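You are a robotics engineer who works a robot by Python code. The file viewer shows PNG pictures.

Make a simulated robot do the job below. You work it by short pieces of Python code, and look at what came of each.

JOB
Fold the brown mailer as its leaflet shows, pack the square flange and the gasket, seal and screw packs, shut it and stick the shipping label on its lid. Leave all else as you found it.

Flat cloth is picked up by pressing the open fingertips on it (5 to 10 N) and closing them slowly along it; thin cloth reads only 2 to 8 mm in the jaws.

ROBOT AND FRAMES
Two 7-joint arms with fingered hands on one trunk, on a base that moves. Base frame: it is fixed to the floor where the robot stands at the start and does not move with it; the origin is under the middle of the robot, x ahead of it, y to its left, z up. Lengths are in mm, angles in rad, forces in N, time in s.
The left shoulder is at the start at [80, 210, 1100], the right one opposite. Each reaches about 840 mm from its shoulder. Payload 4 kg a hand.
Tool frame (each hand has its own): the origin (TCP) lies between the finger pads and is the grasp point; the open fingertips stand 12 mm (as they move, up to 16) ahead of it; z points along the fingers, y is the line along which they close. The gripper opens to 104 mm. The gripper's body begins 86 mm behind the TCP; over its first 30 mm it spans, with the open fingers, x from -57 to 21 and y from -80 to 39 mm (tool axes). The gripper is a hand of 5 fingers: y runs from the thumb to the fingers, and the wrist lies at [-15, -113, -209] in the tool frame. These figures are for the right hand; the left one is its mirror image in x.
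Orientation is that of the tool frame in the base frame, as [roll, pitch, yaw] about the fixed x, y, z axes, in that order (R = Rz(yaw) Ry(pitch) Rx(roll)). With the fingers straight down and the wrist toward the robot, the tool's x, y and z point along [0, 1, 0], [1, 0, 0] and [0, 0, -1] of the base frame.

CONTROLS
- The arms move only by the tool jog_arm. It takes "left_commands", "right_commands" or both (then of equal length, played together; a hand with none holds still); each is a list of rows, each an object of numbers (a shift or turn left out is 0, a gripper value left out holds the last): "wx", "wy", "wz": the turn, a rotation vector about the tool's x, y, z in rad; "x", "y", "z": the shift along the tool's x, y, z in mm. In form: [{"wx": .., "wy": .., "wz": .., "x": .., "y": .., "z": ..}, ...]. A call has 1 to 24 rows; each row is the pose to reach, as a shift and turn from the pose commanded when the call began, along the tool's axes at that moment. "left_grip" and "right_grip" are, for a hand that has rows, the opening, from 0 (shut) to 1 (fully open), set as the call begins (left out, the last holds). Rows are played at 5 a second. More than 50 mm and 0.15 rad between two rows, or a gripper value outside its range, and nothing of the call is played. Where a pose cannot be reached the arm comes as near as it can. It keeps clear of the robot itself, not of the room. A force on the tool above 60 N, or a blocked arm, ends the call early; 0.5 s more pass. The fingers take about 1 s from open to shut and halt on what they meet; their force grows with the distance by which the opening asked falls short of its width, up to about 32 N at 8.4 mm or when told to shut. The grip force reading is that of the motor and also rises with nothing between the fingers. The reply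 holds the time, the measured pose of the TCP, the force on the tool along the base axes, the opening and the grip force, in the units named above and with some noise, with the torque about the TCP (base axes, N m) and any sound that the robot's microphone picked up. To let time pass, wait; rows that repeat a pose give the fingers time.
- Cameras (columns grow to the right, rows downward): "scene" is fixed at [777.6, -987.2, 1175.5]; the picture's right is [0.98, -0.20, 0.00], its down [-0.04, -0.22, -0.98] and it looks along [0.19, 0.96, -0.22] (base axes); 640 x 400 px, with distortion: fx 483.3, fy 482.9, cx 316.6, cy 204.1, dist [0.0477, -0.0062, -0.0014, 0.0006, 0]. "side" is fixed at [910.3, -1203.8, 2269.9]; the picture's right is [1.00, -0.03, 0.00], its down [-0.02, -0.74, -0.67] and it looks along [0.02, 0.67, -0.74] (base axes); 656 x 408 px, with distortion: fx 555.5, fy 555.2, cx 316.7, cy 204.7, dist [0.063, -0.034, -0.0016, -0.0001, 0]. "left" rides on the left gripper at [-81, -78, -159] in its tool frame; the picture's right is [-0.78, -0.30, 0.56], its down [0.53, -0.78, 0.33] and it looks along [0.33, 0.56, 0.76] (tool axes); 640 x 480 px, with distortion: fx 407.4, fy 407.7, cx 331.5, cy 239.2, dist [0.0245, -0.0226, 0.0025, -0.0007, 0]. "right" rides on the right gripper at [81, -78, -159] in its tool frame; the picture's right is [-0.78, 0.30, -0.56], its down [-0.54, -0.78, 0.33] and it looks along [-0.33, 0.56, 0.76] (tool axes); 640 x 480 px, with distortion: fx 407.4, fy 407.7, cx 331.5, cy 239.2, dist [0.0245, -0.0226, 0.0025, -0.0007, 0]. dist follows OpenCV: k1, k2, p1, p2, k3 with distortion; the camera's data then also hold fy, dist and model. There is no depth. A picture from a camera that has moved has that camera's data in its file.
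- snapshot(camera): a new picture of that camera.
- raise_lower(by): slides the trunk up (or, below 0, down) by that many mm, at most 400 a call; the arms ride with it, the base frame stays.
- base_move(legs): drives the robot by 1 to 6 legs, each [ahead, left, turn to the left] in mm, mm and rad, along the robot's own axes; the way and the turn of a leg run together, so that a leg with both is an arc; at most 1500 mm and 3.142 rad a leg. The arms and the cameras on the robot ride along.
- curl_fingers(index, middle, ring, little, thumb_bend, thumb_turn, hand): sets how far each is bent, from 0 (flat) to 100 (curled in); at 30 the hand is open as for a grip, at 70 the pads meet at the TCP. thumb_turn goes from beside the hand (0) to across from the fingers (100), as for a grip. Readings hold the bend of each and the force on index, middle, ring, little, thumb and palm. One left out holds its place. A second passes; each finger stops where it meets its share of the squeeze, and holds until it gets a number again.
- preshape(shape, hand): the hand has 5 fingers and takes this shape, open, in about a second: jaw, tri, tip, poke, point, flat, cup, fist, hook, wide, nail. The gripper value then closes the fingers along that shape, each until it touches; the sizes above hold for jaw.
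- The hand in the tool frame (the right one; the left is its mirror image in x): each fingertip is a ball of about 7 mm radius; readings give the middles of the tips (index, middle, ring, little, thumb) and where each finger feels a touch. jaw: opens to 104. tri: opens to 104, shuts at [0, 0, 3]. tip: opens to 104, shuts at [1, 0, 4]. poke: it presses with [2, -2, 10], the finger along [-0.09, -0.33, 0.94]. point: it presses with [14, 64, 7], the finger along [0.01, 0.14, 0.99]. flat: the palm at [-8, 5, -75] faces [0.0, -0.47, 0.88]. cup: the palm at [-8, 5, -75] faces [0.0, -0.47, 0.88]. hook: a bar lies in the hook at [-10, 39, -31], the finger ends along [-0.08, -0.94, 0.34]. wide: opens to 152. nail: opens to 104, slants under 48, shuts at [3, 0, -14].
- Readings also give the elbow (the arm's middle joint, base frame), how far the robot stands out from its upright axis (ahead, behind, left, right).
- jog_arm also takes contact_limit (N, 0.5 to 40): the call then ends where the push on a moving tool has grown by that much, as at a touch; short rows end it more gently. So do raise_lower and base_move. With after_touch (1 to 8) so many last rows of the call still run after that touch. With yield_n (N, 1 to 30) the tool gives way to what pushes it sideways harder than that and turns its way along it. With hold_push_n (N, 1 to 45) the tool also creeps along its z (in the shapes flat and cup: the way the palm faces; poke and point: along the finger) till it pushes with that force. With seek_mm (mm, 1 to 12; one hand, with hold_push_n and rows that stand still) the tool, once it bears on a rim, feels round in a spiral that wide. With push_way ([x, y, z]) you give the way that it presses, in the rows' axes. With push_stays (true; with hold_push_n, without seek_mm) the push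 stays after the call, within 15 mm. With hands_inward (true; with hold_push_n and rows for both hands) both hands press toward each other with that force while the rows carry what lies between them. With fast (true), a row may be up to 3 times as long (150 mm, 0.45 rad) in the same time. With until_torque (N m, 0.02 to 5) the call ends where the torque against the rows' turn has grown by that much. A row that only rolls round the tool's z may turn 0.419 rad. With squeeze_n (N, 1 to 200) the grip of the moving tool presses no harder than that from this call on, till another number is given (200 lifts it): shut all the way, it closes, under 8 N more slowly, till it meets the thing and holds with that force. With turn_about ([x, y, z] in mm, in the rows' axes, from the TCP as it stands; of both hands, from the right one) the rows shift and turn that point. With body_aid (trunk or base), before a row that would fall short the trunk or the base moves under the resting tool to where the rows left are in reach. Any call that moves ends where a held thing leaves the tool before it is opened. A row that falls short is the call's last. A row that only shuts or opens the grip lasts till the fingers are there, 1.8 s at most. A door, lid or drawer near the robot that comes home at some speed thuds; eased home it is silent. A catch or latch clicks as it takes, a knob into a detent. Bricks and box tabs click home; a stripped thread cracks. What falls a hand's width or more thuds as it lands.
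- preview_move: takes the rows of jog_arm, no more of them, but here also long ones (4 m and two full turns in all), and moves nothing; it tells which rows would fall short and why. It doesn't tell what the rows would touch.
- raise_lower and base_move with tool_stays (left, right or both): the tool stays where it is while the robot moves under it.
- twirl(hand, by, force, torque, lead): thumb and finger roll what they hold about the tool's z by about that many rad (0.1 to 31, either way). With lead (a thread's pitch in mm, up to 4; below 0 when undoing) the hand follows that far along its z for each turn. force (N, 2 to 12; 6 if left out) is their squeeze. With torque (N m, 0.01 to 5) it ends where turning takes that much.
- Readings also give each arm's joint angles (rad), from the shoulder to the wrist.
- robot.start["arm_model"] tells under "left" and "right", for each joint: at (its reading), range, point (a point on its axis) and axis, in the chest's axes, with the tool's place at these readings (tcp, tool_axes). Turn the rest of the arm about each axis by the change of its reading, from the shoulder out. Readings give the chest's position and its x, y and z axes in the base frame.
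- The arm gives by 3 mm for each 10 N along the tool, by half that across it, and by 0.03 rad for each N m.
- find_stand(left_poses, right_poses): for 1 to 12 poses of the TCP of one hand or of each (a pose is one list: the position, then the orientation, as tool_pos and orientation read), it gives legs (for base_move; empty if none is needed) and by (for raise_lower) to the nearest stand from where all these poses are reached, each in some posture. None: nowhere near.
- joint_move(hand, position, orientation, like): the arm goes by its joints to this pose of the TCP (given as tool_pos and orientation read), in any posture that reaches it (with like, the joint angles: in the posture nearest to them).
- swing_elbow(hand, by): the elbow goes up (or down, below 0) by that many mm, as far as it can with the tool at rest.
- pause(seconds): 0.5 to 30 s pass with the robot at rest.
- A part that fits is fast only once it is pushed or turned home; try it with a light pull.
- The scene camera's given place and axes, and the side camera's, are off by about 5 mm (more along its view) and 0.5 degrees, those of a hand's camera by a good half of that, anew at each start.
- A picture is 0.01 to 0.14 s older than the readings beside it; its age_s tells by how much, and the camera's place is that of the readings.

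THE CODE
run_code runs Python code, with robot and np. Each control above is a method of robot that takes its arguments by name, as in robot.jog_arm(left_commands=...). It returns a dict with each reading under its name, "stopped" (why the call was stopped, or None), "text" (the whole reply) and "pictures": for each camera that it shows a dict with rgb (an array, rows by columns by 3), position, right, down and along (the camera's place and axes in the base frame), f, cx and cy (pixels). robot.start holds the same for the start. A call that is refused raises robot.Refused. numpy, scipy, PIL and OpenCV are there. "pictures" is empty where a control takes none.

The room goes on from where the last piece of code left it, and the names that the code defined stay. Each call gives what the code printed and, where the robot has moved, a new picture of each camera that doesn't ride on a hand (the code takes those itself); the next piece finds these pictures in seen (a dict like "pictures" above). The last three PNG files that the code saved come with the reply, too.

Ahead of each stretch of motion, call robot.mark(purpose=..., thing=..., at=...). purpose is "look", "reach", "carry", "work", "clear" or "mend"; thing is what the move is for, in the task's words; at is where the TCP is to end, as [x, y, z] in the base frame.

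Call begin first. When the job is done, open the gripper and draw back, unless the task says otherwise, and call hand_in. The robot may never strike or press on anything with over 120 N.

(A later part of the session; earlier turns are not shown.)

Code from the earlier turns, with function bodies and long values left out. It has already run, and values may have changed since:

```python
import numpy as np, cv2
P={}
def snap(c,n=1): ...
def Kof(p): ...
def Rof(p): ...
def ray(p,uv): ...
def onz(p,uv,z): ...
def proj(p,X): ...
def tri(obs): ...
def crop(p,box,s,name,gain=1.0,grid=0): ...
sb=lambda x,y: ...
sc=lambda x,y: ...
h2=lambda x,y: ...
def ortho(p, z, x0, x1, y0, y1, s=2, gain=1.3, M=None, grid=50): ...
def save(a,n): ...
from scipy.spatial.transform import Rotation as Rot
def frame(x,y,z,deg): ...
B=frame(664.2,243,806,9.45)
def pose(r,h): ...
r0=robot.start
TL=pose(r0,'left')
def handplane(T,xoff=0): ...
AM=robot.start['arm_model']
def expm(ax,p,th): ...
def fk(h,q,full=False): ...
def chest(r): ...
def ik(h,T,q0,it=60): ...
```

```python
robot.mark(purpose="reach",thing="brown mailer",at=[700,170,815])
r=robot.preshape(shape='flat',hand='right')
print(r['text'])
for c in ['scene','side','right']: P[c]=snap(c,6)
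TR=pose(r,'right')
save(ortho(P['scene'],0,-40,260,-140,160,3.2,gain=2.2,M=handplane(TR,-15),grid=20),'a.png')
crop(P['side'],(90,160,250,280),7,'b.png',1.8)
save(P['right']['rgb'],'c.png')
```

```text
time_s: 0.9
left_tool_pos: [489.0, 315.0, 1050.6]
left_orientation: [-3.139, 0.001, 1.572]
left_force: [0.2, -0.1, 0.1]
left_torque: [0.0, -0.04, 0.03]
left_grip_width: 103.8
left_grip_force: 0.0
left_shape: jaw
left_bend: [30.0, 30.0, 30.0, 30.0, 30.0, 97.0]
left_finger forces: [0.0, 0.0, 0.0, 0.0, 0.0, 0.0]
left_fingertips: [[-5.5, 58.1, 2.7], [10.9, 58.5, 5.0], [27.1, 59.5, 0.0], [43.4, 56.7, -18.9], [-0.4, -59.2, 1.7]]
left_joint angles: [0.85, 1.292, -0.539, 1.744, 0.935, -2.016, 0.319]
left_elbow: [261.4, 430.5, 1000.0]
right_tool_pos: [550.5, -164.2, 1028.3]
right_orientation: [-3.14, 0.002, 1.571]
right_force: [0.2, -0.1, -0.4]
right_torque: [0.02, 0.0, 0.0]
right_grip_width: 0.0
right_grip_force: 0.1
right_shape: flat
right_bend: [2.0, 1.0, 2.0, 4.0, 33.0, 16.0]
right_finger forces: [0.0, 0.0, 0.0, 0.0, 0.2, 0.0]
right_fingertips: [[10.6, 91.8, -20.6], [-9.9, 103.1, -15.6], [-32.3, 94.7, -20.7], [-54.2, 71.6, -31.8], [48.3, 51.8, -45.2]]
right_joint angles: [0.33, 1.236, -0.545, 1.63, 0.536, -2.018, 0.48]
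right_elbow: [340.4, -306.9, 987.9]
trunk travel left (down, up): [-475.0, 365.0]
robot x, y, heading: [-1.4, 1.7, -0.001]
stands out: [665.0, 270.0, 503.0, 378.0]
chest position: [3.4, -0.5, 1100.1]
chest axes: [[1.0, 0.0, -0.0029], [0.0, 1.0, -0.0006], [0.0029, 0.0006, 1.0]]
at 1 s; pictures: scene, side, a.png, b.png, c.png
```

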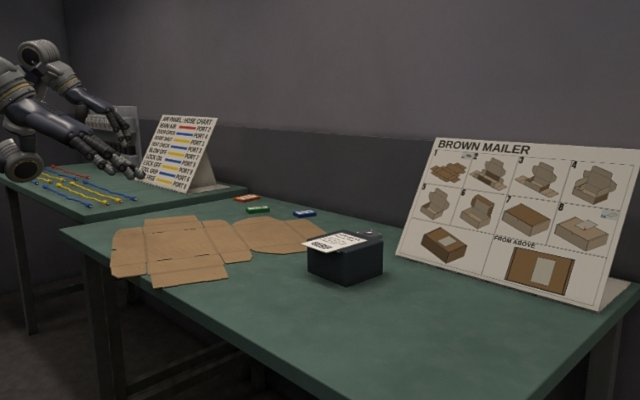

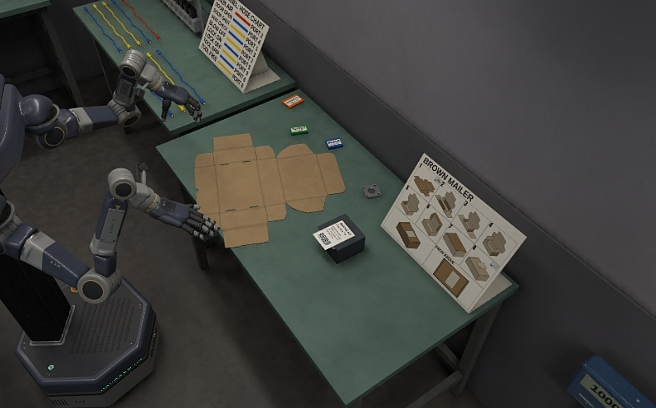

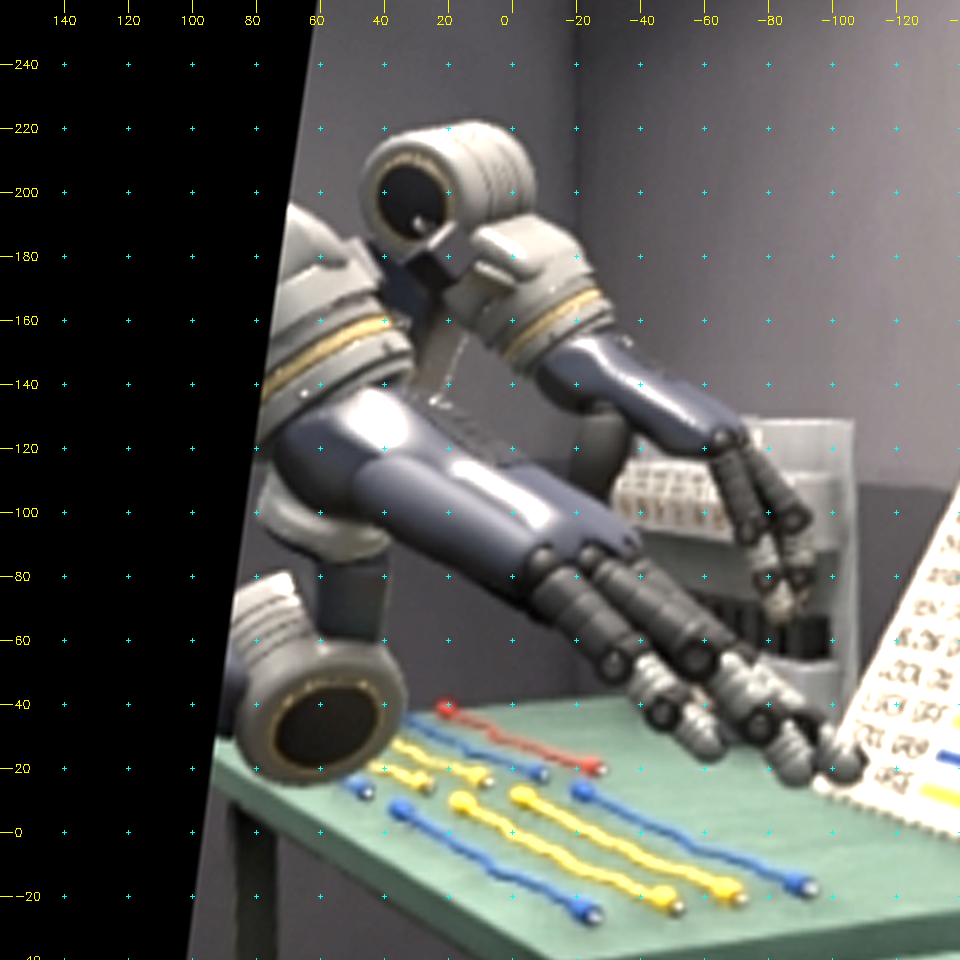

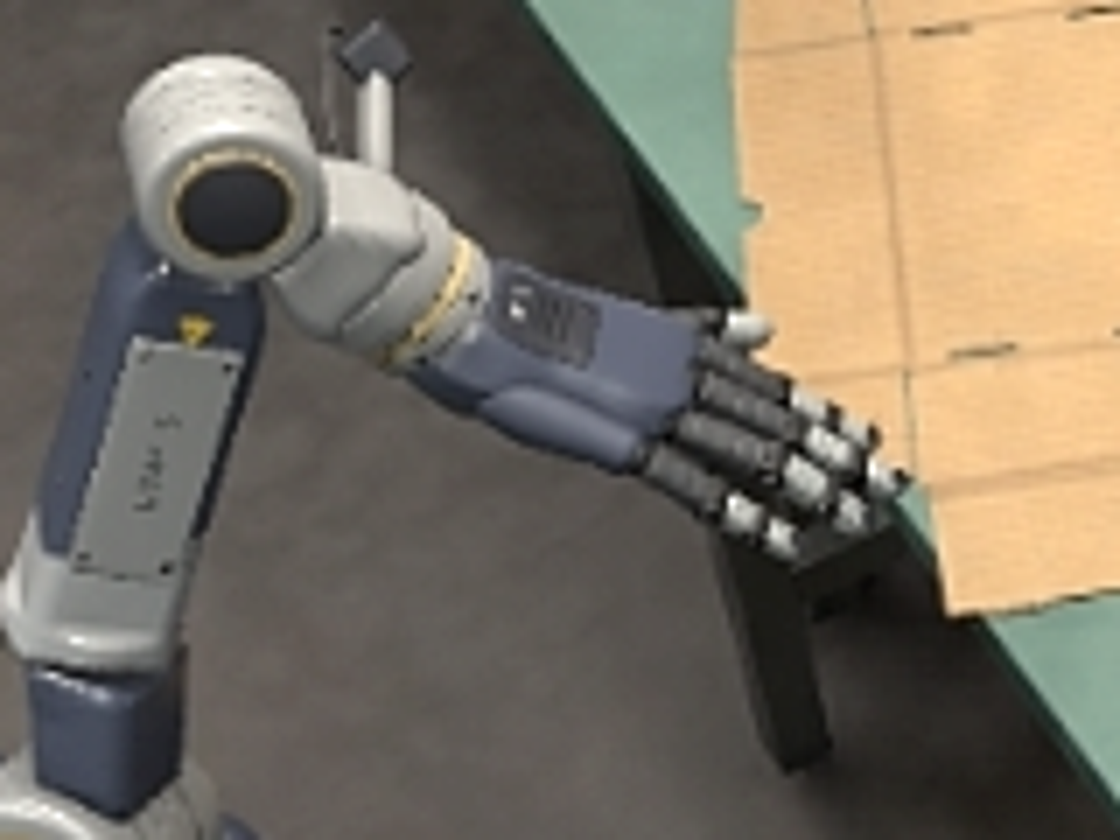

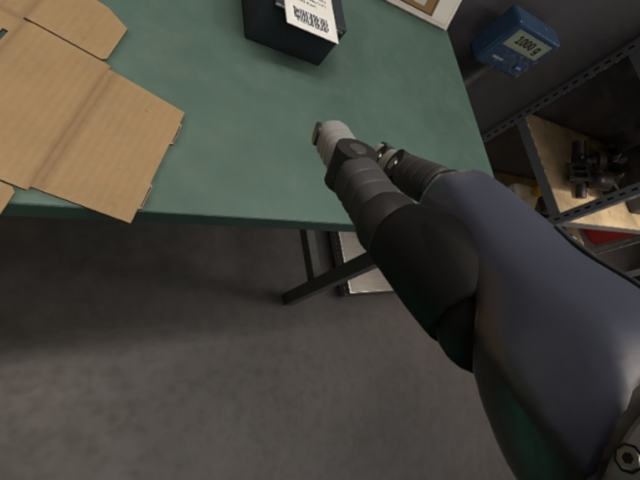

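```python
lib=r'''
import numpy as np, cv2
from scipy.spatial.transform import Rotation as Rot, Slerp
D=np.deg2rad
def Tr(x,y,z):
    M=np.eye(4); M[:3,3]=[x,y,z]; return M
def Rm(ax,deg):
    M=np.eye(4); M[:3,:3]=Rot.from_euler(ax,deg,degrees=True).as_matrix(); return M
def ap(M,p): return np.asarray(p,float)@M[:3,:3].T+M[:3,3]
inv=np.linalg.inv
R0=np.array([[0,1,0],[1,0,0],[0,0,-1.]]).T
def ori(yaw=0,pitch=0,roll=0):
    # yaw: heading of the hand; pitch>0: fingers point ahead (wrist back and low); roll>0: fingers point to the hand's left
    return Rot.from_euler('ZYX',[yaw,-pitch,roll],degrees=True).as_matrix()@R0
def place(R,pt,tip=(0,0,0)):
    M=np.eye(4); M[:3,:3]=R; M[:3,3]=np.array(pt,float)-R@np.array(tip,float); return M
def mir(h,p):
    p=np.array(p,float).copy()
    if h=='left': p[...,0]*=-1
    return p
FLAT=np.array([[10.6,91.8,-20.6],[-9.9,103.1,-15.6],[-32.3,94.7,-20.7],[-54.2,71.6,-31.8],[48.3,51.8,-45.2]])
JO=np.array([[6,58.3,3],[-10.8,58.8,4.3],[-27.8,59.3,0.5],[-43.3,57,-19],[0,-59,2]])
JS=np.array([[6,7,4],[-11,7,4],[-27,8,0],[-42,10,-12],[0,-8,3.]])
def jawtips(g): return JS+(JO-JS)*g
MCP=np.array([[11,26,-84],[-9,32,-87],[-28,27,-85],[-46,14,-82.]])
def caps(tips):
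    C=[]
    for i,n in enumerate(['index','middle','ring','little']):
        a=MCP[i]; t=np.array(tips[i],float); v=t-a; L=np.linalg.norm(v); u=v/L; nrm=np.array([0,u[2],-u[1]])
        Lm=[92.5,101,94.5,79][i]
        if i==3: Lm=max(L,Lm)
        b=np.sqrt(max(0,Lm*Lm-L*L))/2*0.9
        p1=a+v*0.5+nrm*b; p2=a+v*0.8+nrm*b*0.6
        C+=[(a,p1,10,n+'1'),(p1,p2,8.5,n+'2'),(p2,t,7.2,n+'3')]
        C.append((np.array([-12+(a[0]+12)*0.55,-42,-117]),a,14,'palm'))
    tb=np.array([8,-28,-98.]); t=np.array(tips[4],float); v=t-tb
    if t[1]<20 and t[0]<25:
        bul=np.array([0,-1,0.])*max(0,(t[1]+59)/51*10)
    else: bul=np.zeros(3)
    C+=[(tb,tb+v*0.42+bul,15,'thumb1'),(tb+v*0.42+bul,tb+v*0.76+bul*.6,9.5,'thumb2'),(tb+v*0.76+bul*.6,t,7.8,'thumb3')]
    C+=[(np.array([-15,-70,-152.]),np.array([-15,-85,-172.]),37,'flange'),(np.array([-15,-113,-209.]),np.array([-15,-113,-209.]),52,'wrist'),(np.array([20,-85,-165.]),np.array([81,-82,-166.]),9,'camarm'),(np.array([84,-83,-166.]),np.array([84,-83,-166.]),22,'cam')]
    return C
def spheres(h,T,tips):
    S=[];Rr=[];N=[]
    for a,b,r,n in caps(tips):
        k=max(1,int(np.linalg.norm(b-a)/4)+1)
        for s in np.linspace(0,1,k+1): S.append(a+(b-a)*s);Rr.append(r);N.append(n)
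    return ap(T,mir(h,np.array(S))),np.array(Rr),N
def rect(a,b,c,d): return [(a,c),(b,c),(b,d),(a,d)]
def boxpanels(A):
    g=lambda k:A.get(k,0.)
    Pn={}
    def add(n,M,poly): Pn[n]=(M,np.array(poly,float))
    I=Tr(0,0,-1); add('base',I,rect(-79.5,79.5,-126,126))
    ear=[(3,0),(73,0),(71,50),(59,75),(6,75),(3,71)]
    for n,s in (('F',180),('K',0)):
        M=I@Rm('z',s)@Tr(79.5,0,0)@Rm('y',-g(n)); add(n,M,rect(0,77,-122.5,122.5))
        for e,sg in (('l',1),('r',-1)):
            sy=sg*(1 if n=='K' else -1)
            add(n+e,M@Tr(0,sy*123,0)@Rm('x',sy*g(n+e)),[(x,sy*y) for x,y in ear])
    M=Pn['K'][0]@Tr(77,0,0)@Rm('y',-g('lid')); add('lid',M,rect(0,154,-114.5,114.5))
    wing=[(2,0),(146,0),(125,69),(68,69),(45,58),(25,44),(8,24)]
    for e,sy in (('l',1),('r',-1)): add('W'+e,M@Tr(0,sy*114.5,0)@Rm('x',sy*g('W'+e)),[(x,sy*y) for x,y in wing])
    add('tuck',M@Tr(154,0,0)@Rm('y',-g('tuck')),[(0,-110),(58,-110),(68,-105),(72,-95),(72,95),(68,105),(58,110),(0,110)])
    for e,s in (('l',90),('r',-90)):
        M=I@Rm('z',s)@Tr(126,0,0)@Rm('y',-g('S'+e)); add('S'+e,M,rect(0,77,-80,80))
        M=M@Tr(77,0,0)@Rm('y',-g('I'+e)/2); add('T'+e,M,rect(0,6,-76,76))
        M=M@Tr(6,0,0)@Rm('y',-g('I'+e)/2); add('I'+e,M,[(0,-76),(76,-73),(76,73),(0,76)])
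    return Pn
def pdist(M,poly,X):
    L=ap(inv(M),X); q=L[:,:2]; a=poly; b=np.roll(poly,-1,0); e=b-a
    w=q[:,None]-a[None]; t=np.clip((w*e).sum(-1)/(e*e).sum(-1),0,1); d=np.linalg.norm(w-t[...,None]*e,axis=-1).min(1)
    cr=e[:,0]*w[...,1]-e[:,1]*w[...,0]; ins=(cr>=0).all(1)|(cr<=0).all(1)
    return np.hypot(np.where(ins,0,d),L[:,2])-1
def clear(h,T,tips,A,lim=10,Mb=np.eye(4),skip=()):
    S,Rr,N=spheres(h,T,tips); out=[]
    for n,(M,poly) in boxpanels(A).items():
        if n in skip: continue
        d=pdist(Mb@M,poly,S)-Rr; i=d.argmin()
        if d[i]<lim: out.append((n,N[i],round(float(d[i]),1)))
    d=S[:,2]+2-Rr; i=d.argmin()
    if d[i]<lim: out.append(('table',N[i],round(float(d[i]),1)))
    return out
def handhand(TLb,tl,TRb,tr):
    a,ra,na=spheres('left',TLb,tl); b,rb,nb=spheres('right',TRb,tr)
    d=np.linalg.norm(a[:,None]-b[None],axis=-1)-ra[:,None]-rb[None]; i,j=np.unravel_index(d.argmin(),d.shape)
    return round(float(d[i,j]),1),na[i],nb[j]
def overlay(p,Bw,A=None,hands=(),box=None,s=2,gain=1.4,pts=()):
    a=np.clip(p['rgb']*float(gain),0,255).astype(np.uint8)
    if box is None: box=(0,0,a.shape[1],a.shape[0])
    a=cv2.resize(a[box[1]:box[3],box[0]:box[2]],None,fx=s,fy=s,interpolation=cv2.INTER_CUBIC)
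    def px(X): return (proj(p,X)-box[:2]+.5)*s-.5
    def ok(X):
        c=(np.atleast_2d(X)-p['position'])@Rof(p).T; return (c[:,2]>10)&(np.hypot(c[:,0],c[:,1])<1.3*c[:,2])
    def line(x,y,col):
        X=np.linspace(x,y,12); k=ok(X)
        if k.sum()>1: cv2.polylines(a,[np.round(px(X[k])*8).astype(np.int32)],False,col,1,cv2.LINE_AA,3)
    if A is not None:
        for n,(M,poly) in boxpanels(A).items():
            X=ap(Bw@M,np.c_[poly,np.zeros(len(poly))])
            for i in range(len(X)): line(X[i],X[(i+1)%len(X)],(0,255,255))
    for h,T,tips in hands:
        for x,y,r,n in caps(tips): line(ap(T,mir(h,x)),ap(T,mir(h,y))+.01,(255,60,60))
    for X in pts:
        if ok(X)[0]: cv2.drawMarker(a,tuple(int(round(v)) for v in px(X)[0]),(255,0,255),cv2.MARKER_CROSS,9,1)
    return a
'''
exec(lib)
def chest_at(x,y,hd,z): return frame(x,y,z,hd)
def stand(d,lat,hd,z=1100):
    # box centre lies d ahead and lat to the left of the base
    c,s=np.cos(D(hd)),np.sin(D(hd)); return chest_at(B[0,3]-d*c+lat*s,B[1,3]-d*s-lat*c,hd,z)
def ikpath(h,C,Ts,q0,show=True):
    q=q0; out=[]
    for T in Ts:
        q,e,a=ik(h,inv(C)@T,q); F,p,_=fk(h,q,True); out.append(q)
        if show: print(h[0],np.round(q,2).tolist(),'err %.0f %.2f'%(e,a),'elbow box',ap(inv(B)@C,p[3]).round(0),'wrist',ap(inv(B)@C,p[5]).round(0))
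    return out
TH=mir('left',JO[4])
def frontpose(th,y,r=63,pitch=None):
    if pitch is None: pitch=np.interp(th,[0,30,120],[75,68,10])
    t=D(th); c=np.array([-79.5-r*np.cos(t)-9*np.sin(t),y,-1+r*np.sin(t)-9*np.cos(t)])
    return place(ori(0,pitch),c,TH)
Rhold=place(ori(80,12),(30,-75,7),FLAT[1])
print(clear('right',Rhold,FLAT,{},20))
for th in (0,15,30,45,60,90,120,135):
    y=np.interp(th,[0,10,50],[-100,-100,0]); T=frontpose(th,y)
    print(th,clear('left',T,JO,{'F':th},8),handhand(T,JO,Rhold,FLAT),clear('right',Rhold,FLAT,{'F':th},20,skip=('base','Sr','Ir','Tr')))
C=stand(520,0,15); print(C[:3,3])
ikpath('left',C,[B@frontpose(th,np.interp(th,[0,10,50],[-100,-100,0])) for th in (120,90,60,30,0)],r['left_joint angles'])
ikpath('right',C,[B@Rhold,B@place(ori(100,15),(190,-135,6),FLAT[1]),B@place(ori(120,0),(85,-100,55),FLAT[0])],r['right_joint angles']);
```

```text
[('base', 'middle3', -0.2), ('K', 'little3', 12.7), ('Kr', 'little3', 15.5), ('Sr', 'little3', 11.6), ('table', 'middle3', 1.8)]
0 [('F', 'thumb3', -7.5), ('table', 'wrist', -57.5)] (93.4, 'index3', 'thumb3') [('K', 'little3', 12.7), ('Kr', 'little3', 15.5), ('table', 'middle3', 1.8)]
15 [('F', 'thumb3', -5.0), ('table', 'wrist', -27.6)] (96.5, 'thumb3', 'thumb3') [('K', 'little3', 12.7), ('Kr', 'little3', 15.5), ('table', 'middle3', 1.8)]
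30 [('F', 'thumb3', -2.1), ('table', 'wrist', 1.7)] (107.9, 'thumb3', 'thumb3') [('K', 'little3', 12.7), ('Kr', 'little3', 15.5), ('table', 'middle3', 1.8)]
45 [('F', 'thumb3', -0.8)] (127.5, 'thumb3', 'thumb3') [('K', 'little3', 12.7), ('Kr', 'little3', 15.5), ('table', 'middle3', 1.8)]
60 [('F', 'thumb3', 0.2)] (131.8, 'thumb3', 'thumb3') [('K', 'little3', 12.7), ('Kr', 'little3', 15.5), ('table', 'middle3', 1.8)]
90 [('F', 'thumb3', 0.2)] (115.2, 'index3', 'middle2') [('K', 'little3', 12.7), ('Kr', 'little3', 15.5), ('table', 'middle3', 1.8)]
120 [('F', 'thumb3', 0.2)] (88.6, 'index3', 'middle3') [('F', 'thumb3', 14.8), ('Fr', 'thumb1', 9.6), ('K', 'little3', 12.7), ('Kr', 'little3', 15.5), ('table', 'middle3', 1.8)]
135 [('F', 'thumb3', 0.2)] (88.6, 'index3', 'middle3') [('F', 'thumb3', 2.4), ('Fr', 'thumb1', -8.5), ('K', 'little3', 12.7), ('Kr', 'little3', 15.5), ('table', 'middle3', 1.8)]
[ 161.9  108.4 1100. ]
l [0.23, 0.93, -1.12, 1.76, 0.23, -1.6, 0.94] err 0 0.00 elbow box [-243.  259.  110.] wrist [-146.   15.  257.]
l [0.37, 0.78, -1.4, 2.05, -0.23, -1.56, 1.08] err 0 0.00 elbow box [-284.  277.   79.] wrist [-240.   15.  219.]
l [0.63, 0.63, -1.92, 2.12, -0.86, -1.47, 1.3] err 0 0.00 elbow box [-338.  300.   56.] wrist [-313.   15.  148.]
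l [0.49, 0.5, -2.12, 1.84, -1.4, -1.59, 1.58] err 0 0.00 elbow box [-342.  265.   37.] wrist [-355.  -35.   51.]
l [0.21, 0.33, -1.86, 1.53, -1.64, -1.57, 1.71] err 0 0.00 elbow box [-369.  215.   13.] wrist [-361.  -85.   -8.]
r [0.67, 0.64, -0.63, 1.36, 1.2, -1.59, -1.18] err 0 0.00 elbow box [-288. -352.   44.] wrist [  -9. -324.  151.]
r [0.31, 1.33, -0.61, 0.03, 1.44, -1.57, -1.99] err 58 0.15 elbow box [-143. -325.  207.] wrist [ 151. -372.  160.]
r [0.13, 1.48, -0.76, 0.03, 1.32, -1.77, -2.06] err 21 0.05 elbow box [-124. -276.  253.] wrist [ 176. -265.  249.]
at 1 s; pictures: none, as the robot has not moved
```

```python
def row(T0,T):
    M=inv(T0)@T; w=Rot.from_matrix(M[:3,:3]).as_rotvec()
    return dict(x=float(M[0,3]),y=float(M[1,3]),z=float(M[2,3]),wx=float(w[0]),wy=float(w[1]),wz=float(w[2]))
cur=r
def pv(h,Ts,C=None):
    T0=pose(cur,h)
    if C is not None:
        Cn=frame(cur['robot x, y, heading'][0],cur['robot x, y, heading'][1],cur['chest position'][2],np.rad2deg(cur['robot x, y, heading'][2]))
        Ts=[Cn@inv(C)@T for T in Ts]
    return robot.preview_move(**{h+'_commands':[row(T0,T) for T in Ts]})
def frontpose(th,y,r=63,pitch=None):
    if pitch is None: pitch=np.interp(th,[0,40,120],[62,58,10])
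    t=D(th); c=np.array([-79.5-r*np.cos(t)-9*np.sin(t),y,-1+r*np.sin(t)-9*np.cos(t)])
    return place(ori(0,pitch),c,TH)
for C in (stand(470,70,15,1120),stand(470,40,25,1120)):
    print(C[:3,3])
    LP=[B@Tr(-20,0,60)@frontpose(0,-100),B@Tr(-25,0,-5)@frontpose(0,-100)]+[B@frontpose(th,np.interp(th,[0,10,50],[-100,-100,0])) for th in (0,30,60,90,120)]+[B@place(ori(0,0),(-79,-30,50)),B@place(ori(0,0),(-65,30,12))]
    print(pv('left',LP,C)['text'])
    RP=[B@Rhold,B@place(ori(90,15),(190,-135,6),FLAT[1]),B@place(ori(115,0),(85,-100,55),FLAT[0])]
    print(pv('right',RP,C)['text'])
    ikpath('left',C,LP,r['left_joint angles']); ikpath('right',C,RP,r['right_joint angles'])
```

```text
[ 228.3   53.7 1120. ]
left hand would fall short: row 1, 2, 3, 4, 5, 6 (row 1: the arm would meet the robot's body; short by 234.0 mm and 0.646 rad; another posture of the arm reaches the last pose; with body_aid the robot looks for a place from which the rows are in reach)
left fingertips at the last pose, as now bent (base frame): [[464.0, 97.0, 795.0], [466.0, 114.0, 794.0], [469.0, 131.0, 799.0], [467.0, 146.0, 818.0], [348.0, 115.0, 796.0]]
every row is in reach
right fingertips at the last pose, as now bent (base frame): [[543.0, -36.0, 841.0], [559.0, -19.0, 837.0], [583.0, -19.0, 842.0], [611.0, -32.0, 853.0], [521.0, -86.0, 865.0]]
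l [0.81, 0.38, -2.53, 2.02, -1.52, -1.67, 1.42] err 0 0.00 elbow box [-335.  207.   42.] wrist [-375.  -85.  101.]
l [0.72, 0.42, -2.56, 1.82, -1.48, -1.78, 1.64] err 0 0.00 elbow box [-317.  209.   48.] wrist [-380.  -85.   36.]
l [0.73, 0.44, -2.48, 1.83, -1.45, -1.69, 1.65] err 0 0.00 elbow box [-317.  213.   50.] wrist [-355.  -85.   41.]
l [0.82, 0.65, -2.56, 2.07, -1.33, -1.73, 1.62] err 0 0.00 elbow box [-294.  261.   85.] wrist [-348.  -35.   85.]
l [0.98, 0.85, -2.41, 2.32, -0.92, -1.56, 1.53] err 0 0.00 elbow box [-304.  314.  128.] wrist [-309.   15.  157.]
l [0.84, 0.8, -1.8, 2.29, -0.24, -1.5, 1.15] err 0 0.00 elbow box [-291.  287.  108.] wrist [-236.   15.  223.]
l [0.61, 0.88, -1.38, 2.04, 0.26, -1.58, 0.96] err 0 0.00 elbow box [-244.  264.  120.] wrist [-146.   15.  257.]
l [0.51, 0.81, -1.41, 2.16, 0.3, -1.83, 1.08] err 0 0.00 elbow box [-239.  239.  105.] wrist [-192.  -15.  259.]
l [0.9, 0.74, -1.6, 2.15, 0.28, -1.58, 0.89] err 0 0.00 elbow box [-312.  282.   93.] wrist [-179.   45.  221.]
r [0.67, 0.42, -0.74, 1.59, 1.07, -1.52, -1.07] err 0 0.00 elbow box [-279. -388.   35.] wrist [  -9. -324.  151.]
r [0.3, 1.17, -0.59, 0.22, 1.46, -1.5, -1.78] err 0 0.00 elbow box [-102. -382.  183.] wrist [ 195. -394.  137.]
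r [0.21, 1.23, -0.75, 0.56, 1.35, -1.75, -1.66] err 0 0.00 elbow box [ -89. -363.  201.] wrist [ 195. -275.  244.]
[ 255.1    8.1 1120. ]
left hand would fall short: row 1, 2, 3, 4, 5, 6 (row 1: the arm would meet the robot's body; short by 241.0 mm and 0.646 rad; another posture of the arm reaches the last pose; with body_aid the robot looks for a place from which the rows are in reach)
left fingertips at the last pose, as now bent (base frame): [[468.0, 68.0, 795.0], [473.0, 84.0, 794.0], [479.0, 100.0, 798.0], [480.0, 115.0, 818.0], [357.0, 105.0, 796.0]]
every row is in reach
right fingertips at the last pose, as now bent (base frame): [[523.0, -77.0, 841.0], [542.0, -63.0, 837.0], [565.0, -67.0, 842.0], [590.0, -86.0, 853.0], [493.0, -123.0, 865.0]]
l [0.35, -1.14, -0.69, 2.11, -0.65, 0.55, -0.02] err 0 0.00 elbow box [-658.  -94.  201.] wrist [-375.  -85.  101.]
l [0.38, -1.05, -0.58, 1.9, -0.59, 0.71, -0.0] err 0 0.00 elbow box [-644.  -96.  179.] wrist [-380.  -85.   36.]
l [0.42, -0.98, -0.64, 1.9, -0.61, 0.62, 0.01] err 0 0.00 elbow box [-630.  -99.  161.] wrist [-355.  -85.   41.]
l [0.28, -0.92, -0.56, 2.12, -0.64, 0.37, 0.18] err 0 0.00 elbow box [-641.  -64.  145.] wrist [-348.  -35.   85.]
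l [-0.17, -0.54, -0.3, 2.33, -0.49, -0.38, 0.32] err 0 0.00 elbow box [-593.   47.   66.] wrist [-309.   15.  157.]
l [-0.24, -0.02, -0.25, 2.28, -0.22, -1.15, 0.18] err 0 0.00 elbow box [-447.   62.   15.] wrist [-236.   15.  223.]
l [-0.23, 0.37, -0.22, 2.01, -0.07, -1.57, 0.18] err 0 0.00 elbow box [-334.   66.   28.] wrist [-146.   15.  257.]
l [-0.32, 0.28, -0.28, 2.15, -0.13, -1.81, 0.28] err 0 0.00 elbow box [-359.   61.   21.] wrist [-193.  -15.  259.]
l [-0.15, 0.16, -0.18, 2.1, -0.01, -1.62, 0.07] err 0 0.00 elbow box [-396.   65.   15.] wrist [-179.   45.  221.]
r [0.83, 0.23, -0.73, 1.79, 0.94, -1.55, -1.02] err 0 0.00 elbow box [-271. -387.   19.] wrist [  -9. -324.  151.]
r [0.6, 0.9, -0.62, 0.79, 1.38, -1.51, -1.5] err 0 0.00 elbow box [-103. -431.  115.] wrist [ 195. -394.  137.]
r [0.45, 1.07, -0.76, 0.94, 1.33, -1.77, -1.43] err 0 0.00 elbow box [ -62. -406.  158.] wrist [ 195. -275.  244.]
at 1 s; pictures: scene, side
```

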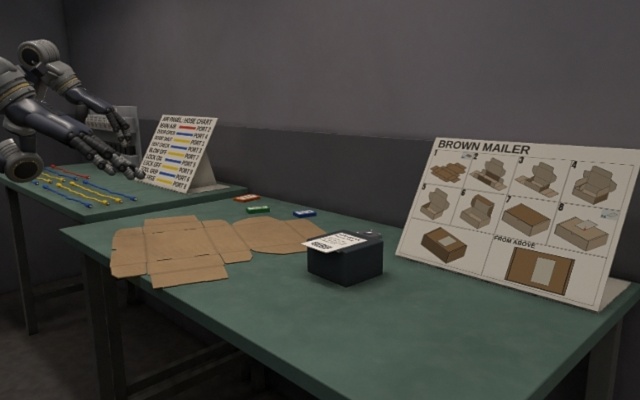

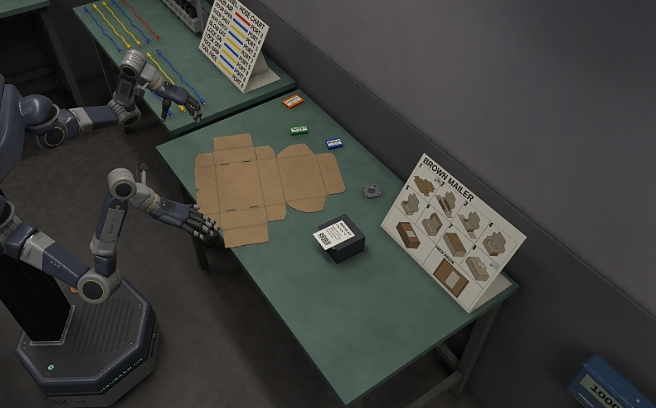

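```python
Rhold=place(ori(85,12),(35,-75,7),FLAT[1])
for C in (stand(600,30,18,1100),stand(570,0,20,1100),stand(600,0,24,1100)):
    print(C[:3,3])
    LP=[B@Tr(-20,0,60)@frontpose(0,-100),B@Tr(-25,0,-5)@frontpose(0,-100)]+[B@frontpose(th,np.interp(th,[0,10,50],[-100,-100,0])) for th in (0,30,60,90,120)]+[B@place(ori(0,0),(-79,-30,50)),B@place(ori(0,0),(-65,30,12))]
    print(pv('left',LP,C)['text'][:300])
    RP=[B@Rhold]
    print(pv('right',RP,C)['text'][:300])
    ikpath('left',C,LP[:7:2],r['left_joint angles']); ikpath('right',C,RP,r['right_joint angles'])
```

```text
[ 102.8   29.1 1100. ]
every row is in reach
left fingertips at the last pose, as now bent (base frame): [[595.0, 57.0, 816.0], [598.0, 74.0, 815.0], [602.0, 91.0, 819.0], [601.0, 106.0, 838.0], [480.0, 81.0, 816.0]]
every row is in reach
right fingertips at the last pose, as now bent (base frame): [[599.0, -54.0, 815.0], [622.0, -48.0, 814.0], [641.0, -62.0, 817.0], [657.0, -90.0, 823.0], [553.0, -89.0, 831.0]]
l [0.91, 0.11, -1.97, 1.9, -1.45, -0.92, 1.33] err 0 0.00 elbow box [-540.  143.   -3.] wrist [-375.  -85.  101.]
l [0.9, 0.14, -1.94, 1.7, -1.58, -0.91, 1.6] err 0 0.00 elbow box [-534.  152.   -1.] wrist [-355.  -85.   41.]
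l [0.79, 0.27, -1.44, 2.02, -0.6, -0.85, 0.79] err 0 0.00 elbow box [-513.  175.    5.] wrist [-309.   15.  157.]
l [0.23, 0.95, -0.94, 1.51, 0.3, -1.39, 0.66] err 0 0.00 elbow box [-330.  202.  110.] wrist [-146.   15.  257.]
r [0.44, 0.89, -0.61, 0.92, 1.29, -1.45, -1.29] err 0 0.00 elbow box [-270. -390.   94.] wrist [  18. -327.  151.]
[ 128.6   48.  1100. ]
every row is in reach
left fingertips at the last pose, as now bent (base frame): [[566.0, 27.0, 816.0], [570.0, 44.0, 815.0], [574.0, 60.0, 819.0], [574.0, 76.0, 838.0], [452.0, 55.0, 816.0]]
every row is in reach
right fingertips at the last pose, as now bent (base frame): [[566.0, -84.0, 815.0], [589.0, -79.0, 814.0], [608.0, -93.0, 817.0], [623.0, -122.0, 823.0], [518.0, -117.0, 831.0]]
l [0.72, 0.13, -1.93, 1.9, -1.46, -1.05, 1.33] err 0 0.00 elbow box [-508.  164.   -2.] wrist [-375.  -85.  101.]
l [0.7, 0.19, -1.93, 1.71, -1.53, -1.06, 1.58] err 0 0.00 elbow box [-496.  177.    1.] wrist [-355.  -85.   41.]
l [0.81, 0.36, -1.65, 2.06, -0.68, -0.98, 0.94] err 0 0.00 elbow box [-481.  216.   14.] wrist [-309.   15.  157.]
l [0.18, 0.91, -0.95, 1.59, 0.26, -1.45, 0.7] err 0 0.00 elbow box [-313.  212.  102.] wrist [-146.   15.  257.]
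r [0.57, 0.78, -0.61, 1.12, 1.25, -1.52, -1.24] err 0 0.00 elbow box [-266. -383.   70.] wrist [  18. -327.  151.]
[ 116.1   -1.  1100. ]
every row is in reach
left fingertips at the last pose, as now bent (base frame): [[597.0, 27.0, 816.0], [603.0, 44.0, 815.0], [608.0, 60.0, 819.0], [609.0, 75.0, 838.0], [486.0, 63.0, 816.0]]
every row is in reach
right fingertips at the last pose, as now bent (base frame): [[590.0, -84.0, 815.0], [614.0, -80.0, 814.0], [631.0, -96.0, 817.0], [644.0, -126.0, 823.0], [540.0, -113.0, 831.0]]
l [1.06, 0.14, -2.11, 1.93, -1.4, -0.83, 1.33] err 0 0.00 elbow box [-561.  128.   -1.] wrist [-375.  -85.  101.]
l [1.05, 0.16, -2.09, 1.72, -1.58, -0.8, 1.62] err 0 0.00 elbow box [-560.  130.   -0.] wrist [-355.  -85.   41.]
l [0.72, 0.26, -1.34, 2.0, -0.46, -0.76, 0.65] err 0 0.00 elbow box [-534.  142.    3.] wrist [-309.   15.  157.]
l [0.19, 0.98, -0.95, 1.47, 0.36, -1.33, 0.61] err 0 0.00 elbow box [-347.  190.  118.] wrist [-146.   15.  257.]
r [0.55, 0.8, -0.61, 1.09, 1.23, -1.46, -1.2] err 0 0.00 elbow box [-262. -406.   74.] wrist [  18. -327.  151.]
at 1 s; pictures: scene, side
```

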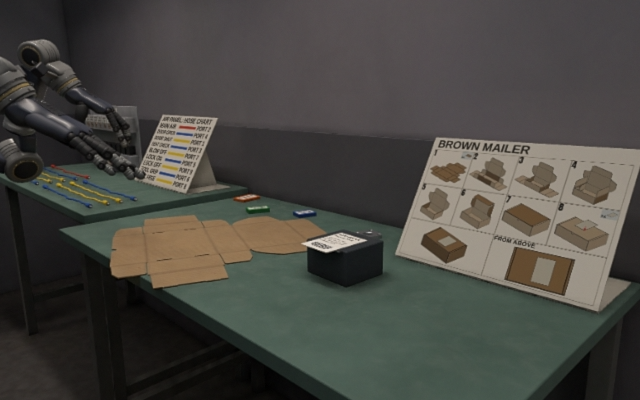

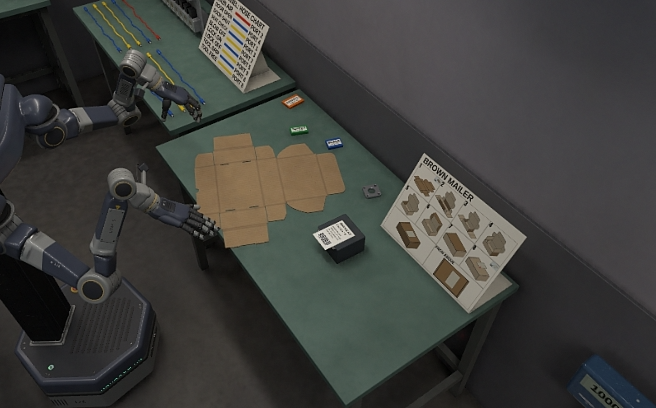

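```python
lib2=r'''
from scipy.interpolate import PchipInterpolator
CMD={}
def sync(h=None):
    for k in ([h] if h else ['left','right']): CMD[k]=pose(cur,k)
def tipsw(h,r=None):
    r=r or cur; return ap(pose(r,h),np.array(r[h+'_fingertips']))
def tipsR(h): return mir(h,np.array(cur[h+'_fingertips']))
def brief(r=None,hs=('left','right')):
    r=r or cur
    print('t',r['time_s'],'stopped:',r['stopped'],[ (k,v) for k,v in r.items() if 'sound' in k or 'hear' in k])
    for h in hs:
        T=inv(B)@pose(r,h); e=Rot.from_matrix(T[:3,:3]@R0.T).as_euler('ZYX',degrees=True)*[1,-1,1]
        dv=(inv(B)@CMD[h])[:3,3]-T[:3,3] if h in CMD else 0
        print(' ',h,'tcp',T[:3,3],'ypr',e,'cmd-meas',dv,'F',B[:3,:3].T@np.array(r[h+'_force']),'w',r[h+'_grip_width'],'ff',r[h+'_finger forces'])
        print('    tips',ap(inv(B),tipsw(h,r)).round(1).tolist(),'elbow',ap(inv(B),r[h+'_elbow']).round(0),'q',np.round(r[h+'_joint angles'],2).tolist())
    ex=[l for l in r['text'].split('\n') if not l.startswith(('left_','right_','time_s','trunk travel','robot x','stands out','chest '))]
    if ex: print('  note:',ex)
def curve(Ts,lin,ang):
    # smooth curve through the poses; gives f(s) and its length in rows
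    seg=[]
    for a,b in zip(Ts[:-1],Ts[1:]):
        seg.append(max(1e-3,np.linalg.norm(b[:3,3]-a[:3,3])/lin,Rot.from_matrix(a[:3,:3].T@b[:3,:3]).magnitude()/ang))
    s=np.r_[0,np.cumsum(seg)]; Ps=PchipInterpolator(s,np.array([T[:3,3] for T in Ts])) if len(Ts)>2 else None
    sl=Slerp(s,Rot.from_matrix(np.array([T[:3,:3] for T in Ts])))
    def f(u):
        t=min(max(u,0),1)*s[-1]; M=np.eye(4); M[:3,:3]=sl(t).as_matrix()
        M[:3,3]=Ps(t) if Ps is not None else Ts[0][:3,3]+(Ts[1][:3,3]-Ts[0][:3,3])*t/s[-1]
        return M
    return f,s[-1]
def plan(left=None,right=None,lin=40,ang=0.135,n=None):
    W={h:w for h,w in (('left',left),('right',right)) if w is not None}
    F={h:curve([inv(B)@CMD[h]]+list(w),lin,ang) for h,w in W.items()}
    n=n or max(1,int(np.ceil(max(v[1] for v in F.values())-1e-6)))
    while True:
        out={h:[F[h][0]((i+1)/n) for i in range(n)] for h in W}; good=True
        for h in W:
            L=[inv(B)@CMD[h]]+out[h]
            for a,b in zip(L[:-1],L[1:]):
                if np.linalg.norm(b[:3,3]-a[:3,3])>49 or Rot.from_matrix(a[:3,:3].T@b[:3,:3]).magnitude()>0.148: good=False
        if good: return out
        n+=1
def play(out,hold=0,show=True,**kw):
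    global cur
    out={h:list(v)+[v[-1]]*hold for h,v in out.items()}
    n=len(next(iter(out.values()))); k=int(np.ceil(n/24)); cuts=np.linspace(0,n,k+1).round().astype(int)
    for i0,i1 in zip(cuts[:-1],cuts[1:]):
        a={h+'_commands':[row(CMD[h],B@T) for T in v[i0:i1]] for h,v in out.items()}
        cur=robot.jog_arm(**a,**kw); LOG.append(cur['text'])
        for h,v in out.items():
            CMD[h]=B@v[i1-1]
            if cur['stopped'] or 'hold_push_n' in kw or 'yield_n' in kw or np.linalg.norm(CMD[h][:3,3]-pose(cur,h)[:3,3])>12: sync(h)
        if cur['stopped']: break
    if show: brief()
    return cur
def go(left=None,right=None,lin=40,ang=0.135,n=None,hold=0,show=True,**kw): return play(plan(left,right,lin,ang,n),hold,show,**kw)
def prev(out):
    n=len(next(iter(out.values()))); idx=np.unique(np.linspace(0,n-1,min(n,24)).round().astype(int))
    t=robot.preview_move(**{h+'_commands':[row(CMD[h],B@v[i]) for i in idx] for h,v in out.items()})['text']
    print('preview (%d rows):'%n,[l for l in t.split('\n') if 'fingertips at' not in l])
def cmd(h): return inv(B)@CMD[h]
def meas(h): return inv(B)@pose(cur,h)
def mark(p,thing,T): robot.mark(purpose=p,thing=thing,at=[round(float(v),1) for v in (B@T)[:3,3]])
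def legto(x,y,hd):
    x0,y0,h0=cur['robot x, y, heading']; ph=D(hd)-h0; c,s=np.cos(h0),np.sin(h0)
    d=np.array([c*(x-x0)+s*(y-y0),-s*(x-x0)+c*(y-y0)])
    if abs(ph)>1e-4: d=np.linalg.solve(np.array([[np.sin(ph),-(1-np.cos(ph))],[1-np.cos(ph),np.sin(ph)]])/ph,d)
    return [float(d[0]),float(d[1]),float(ph)]
LOG=[]
'''
exec(lib2)
mark('reach','brown mailer',Rhold)
cur=robot.base_move(legs=[legto(103,29,18)]); sync(); brief(); print(cur['robot x, y, heading'],cur['chest position'])
for c in ['left','right']: P[c]=snap(c,6)
P1=dict(P)
save(overlay(P['left'],B,{}),'a.png'); save(overlay(P['right'],B,{}),'b.png')
```

```text
t 2.4 stopped: None []
  left tcp [-157.2  263.1  247. ] ypr [ 8.7  0.  -0. ] cmd-meas [0. 0. 0.] F [0.  0.9 0.6] w 103.8 ff [0.0, 0.0, 0.0, 0.0, 0.0, 0.0]
    tips [[-99.0, 266.4, 244.3], [-101.0, 282.7, 242.0], [-102.5, 298.8, 247.0], [-107.7, 314.5, 265.9], [-215.7, 253.8, 245.3]] elbow [-400.  344.  194.] q [0.85, 1.29, -0.54, 1.75, 0.94, -2.02, 0.32]
  right tcp [ -24.6 -201.1  222.7] ypr [ 8.5 -0.   0. ] cmd-meas [0. 0. 0.] F [-0.2 -0.4 -0.6] w 0.0 ff [0.1, 0.0, 0.0, 0.0, 0.0, 0.0]
    tips [[66.1, -175.0, 242.3], [81.4, -196.8, 241.8], [76.8, -218.0, 247.2], [57.3, -244.4, 259.0], [24.7, -152.0, 270.1]] elbow [-209. -375.  180.] q [0.33, 1.24, -0.55, 1.64, 0.54, -2.02, 0.48]
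[102.4, 25.4, 0.316] [102.4, 26.9, 1100.8]
at 2 s; pictures: scene, side, a.png, b.png
```

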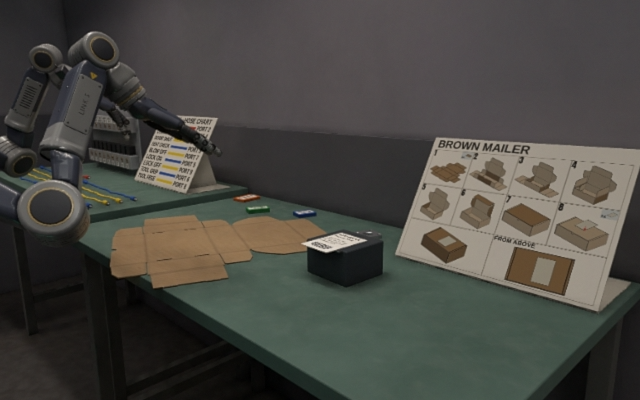

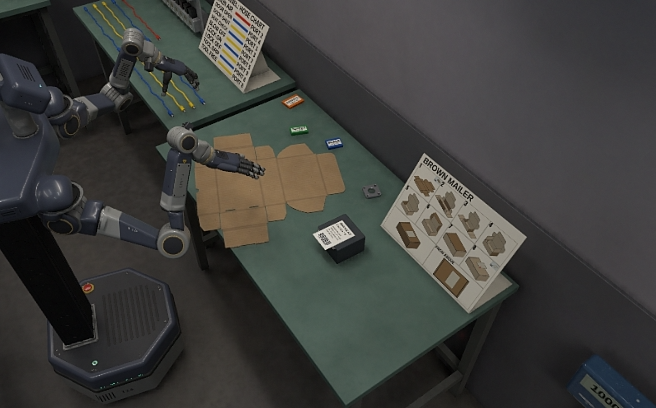

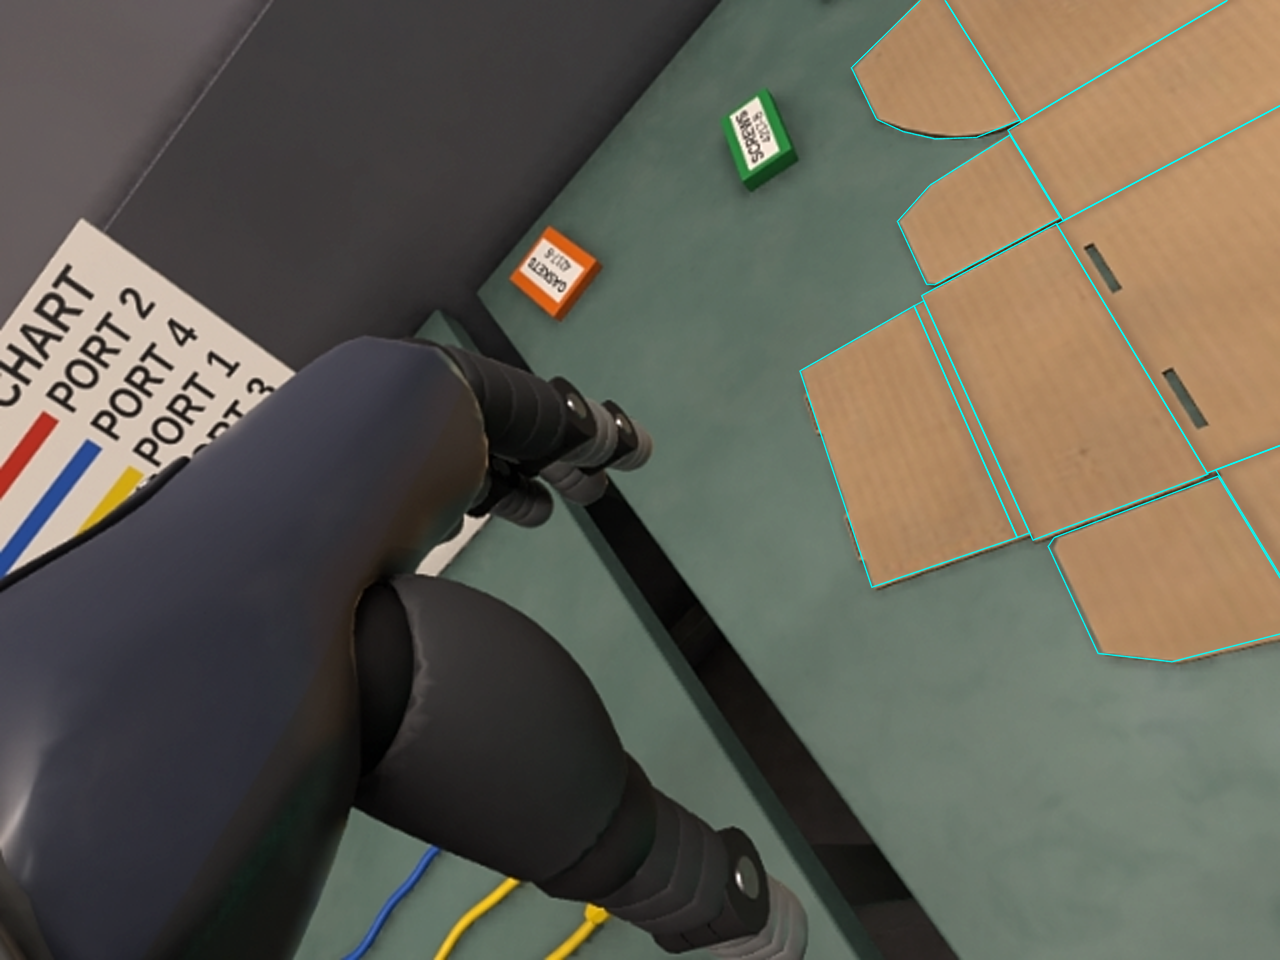

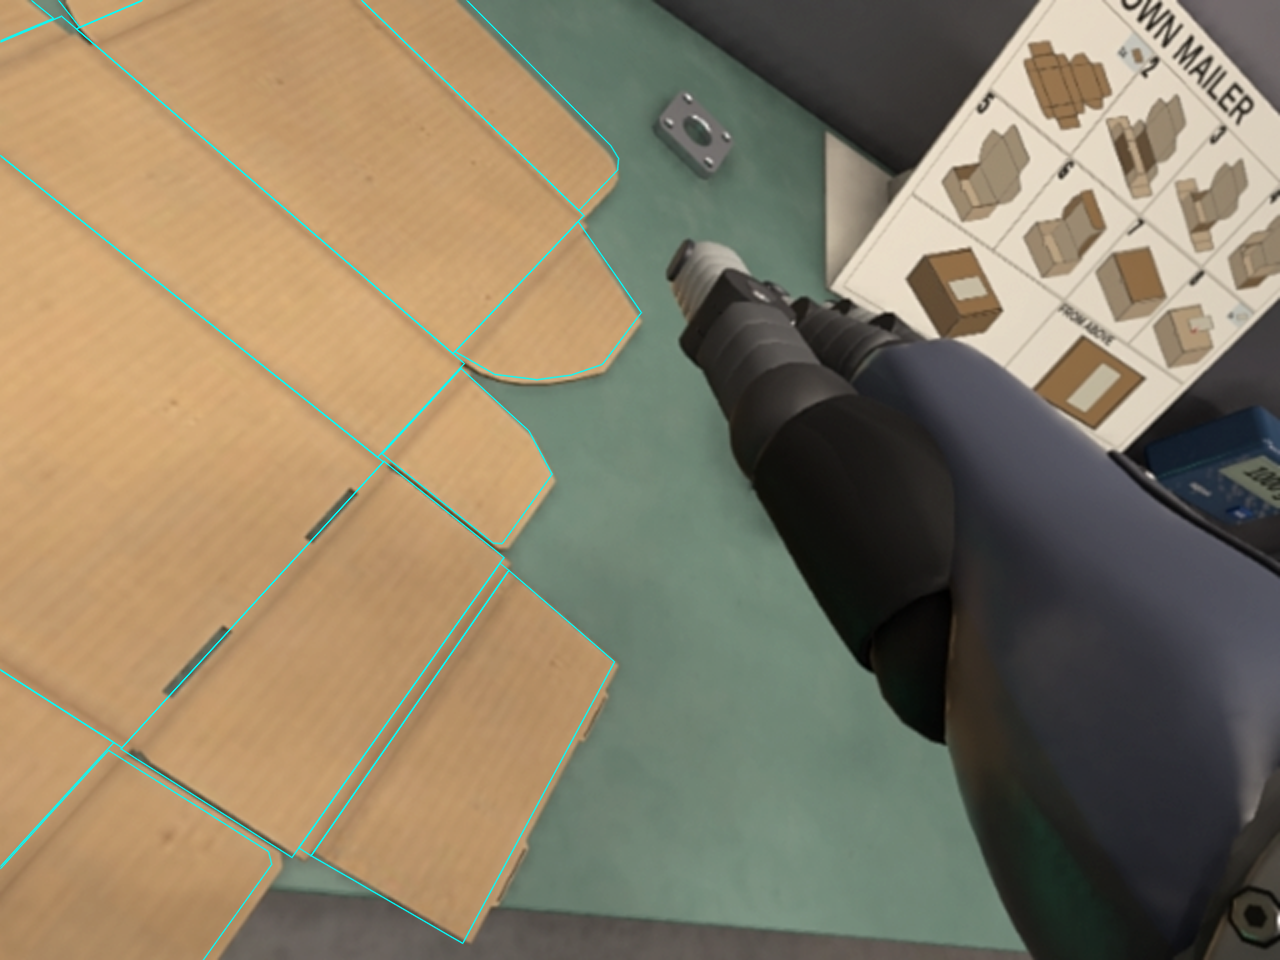

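```python
Rhold=place(ori(85,20),(45,-70,7),FLAT[1])
Lpre=Tr(-32,0,0)@frontpose(0,-100)
out=plan(left=[place(ori(3,35),(-235,40,150),TH),Tr(-12,10,45)@Lpre,Lpre],right=[place(ori(55,10),(55,-110,140),FLAT[1]),Tr(0,0,50)@Rhold,Tr(0,0,14)@Rhold])
prev(out)
for a,b in list(zip(out['left'],out['right']))[::2]: print(a[:3,3],handhand(a,JO,b,FLAT),clear('left',a,JO,{},15,skip=()),clear('right',b,FLAT,{},15))
```

```text
preview (12 rows): ['every row is in reach']
[-167.3  224.8  242.5] (256.9, 'cam', 'cam') [] []
[-180.8  151.4  225.9] (233.5, 'cam', 'cam') [] []
[-187.    82.5  202.1] (222.7, 'cam', 'cam') [] []
[-186.6   16.2  173.5] (169.5, 'index3', 'thumb3') [] []
[-174.5  -52.4  132.6] (128.9, 'index3', 'thumb3') [] []
[-158.2  -93.    79.5] (113.5, 'index3', 'thumb3') [] []
at 2 s; pictures: scene, side
```

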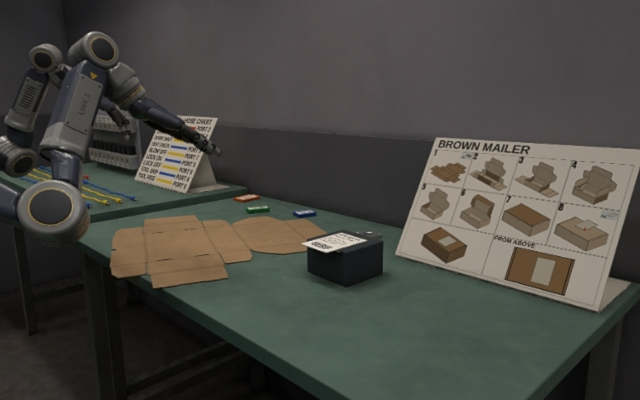

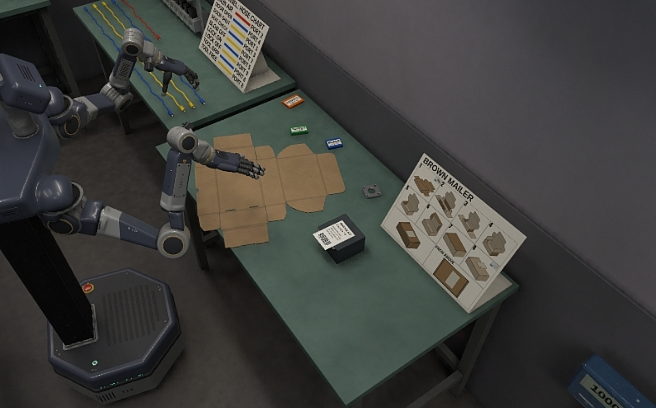

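```python
mark('reach','brown mailer',Rhold)
play(out)
go(right=[Tr(0,0,-10)@Rhold],lin=6,contact_limit=8)
for c in ['left','right']: P[c]=snap(c,4)
save(overlay(P['left'],B,{}),'a.png'); save(overlay(P['right'],B,{}),'b.png')
```

```text
t 5.9 stopped: None []
  left tcp [-147.8  -99.7   40.7] ypr [-0.2 62.   0.2] cmd-meas [-0.8 -0.3  2.3] F [ 0.1 -1.4  1. ] w 103.8 ff [0.0, 0.0, 0.0, 0.0, 0.0, 0.0]
    tips [[-118.1, -105.3, 90.7], [-115.9, -88.9, 90.0], [-119.8, -72.7, 93.3], [-137.8, -56.4, 99.7], [-174.1, -100.0, -12.4]] elbow [-367.  214.   79.] q [0.35, 0.74, -2.09, 1.77, -1.09, -1.62, 1.74]
  right tcp [  29.  -159.2  -31.9] ypr [85.1 19.9  0.1] cmd-meas [-1.8 -1.1  3. ] F [0.5 1.1 0.1] w 0.0 ff [0.0, 0.1, 0.0, 0.0, 0.0, 0.1]
    tips [[24.9, -78.2, 19.0], [48.3, -67.9, 22.1], [67.7, -78.7, 24.5], [88.6, -106.3, 27.6], [-9.0, -119.3, 31.8]] elbow [-271. -381.   91.] q [0.4, 0.88, -0.51, 0.82, 1.36, -1.44, -1.41]
  note: ["left joints allow a turn about the tool's z of: [1.92, -2.269]", "right joints allow a turn about the tool's z of: [3.665, -0.698]"]
t 7.4 stopped: None []
  left tcp [-147.9  -99.8   40.7] ypr [-0.3 62.   0.2] cmd-meas [-0.7 -0.2  2.3] F [ 0.1 -0.6  0.3] w 103.8 ff [0.0, 0.0, 0.0, 0.0, 0.0, 0.1]
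    tips [[-118.2, -105.4, 90.7], [-116.0, -89.0, 90.0], [-119.9, -72.8, 93.3], [-137.9, -56.5, 99.7], [-174.2, -100.0, -12.4]] elbow [-367.  214.   79.] q [0.35, 0.74, -2.09, 1.77, -1.09, -1.62, 1.74]
  right tcp [  29.9 -160.3  -52.7] ypr [85.1 20.4 -0.1] cmd-meas [-2.7 -0.1 -0.2] F [-0.  -0.7  2.3] w 0.0 ff [2.2, 0.7, 0.0, 0.1, 0.0, 0.0]
    tips [[23.9, -78.6, 0.9], [48.0, -68.7, 4.2], [68.6, -80.2, 4.4], [89.5, -107.9, 7.4], [-8.2, -120.9, 11.2]] elbow [-270. -374.   89.] q [0.39, 0.87, -0.5, 0.76, 1.37, -1.41, -1.47]
  note: ["right joints allow a turn about the tool's z of: [3.665, -0.524]"]
at 7 s; pictures: scene, side, a.png, b.png
```

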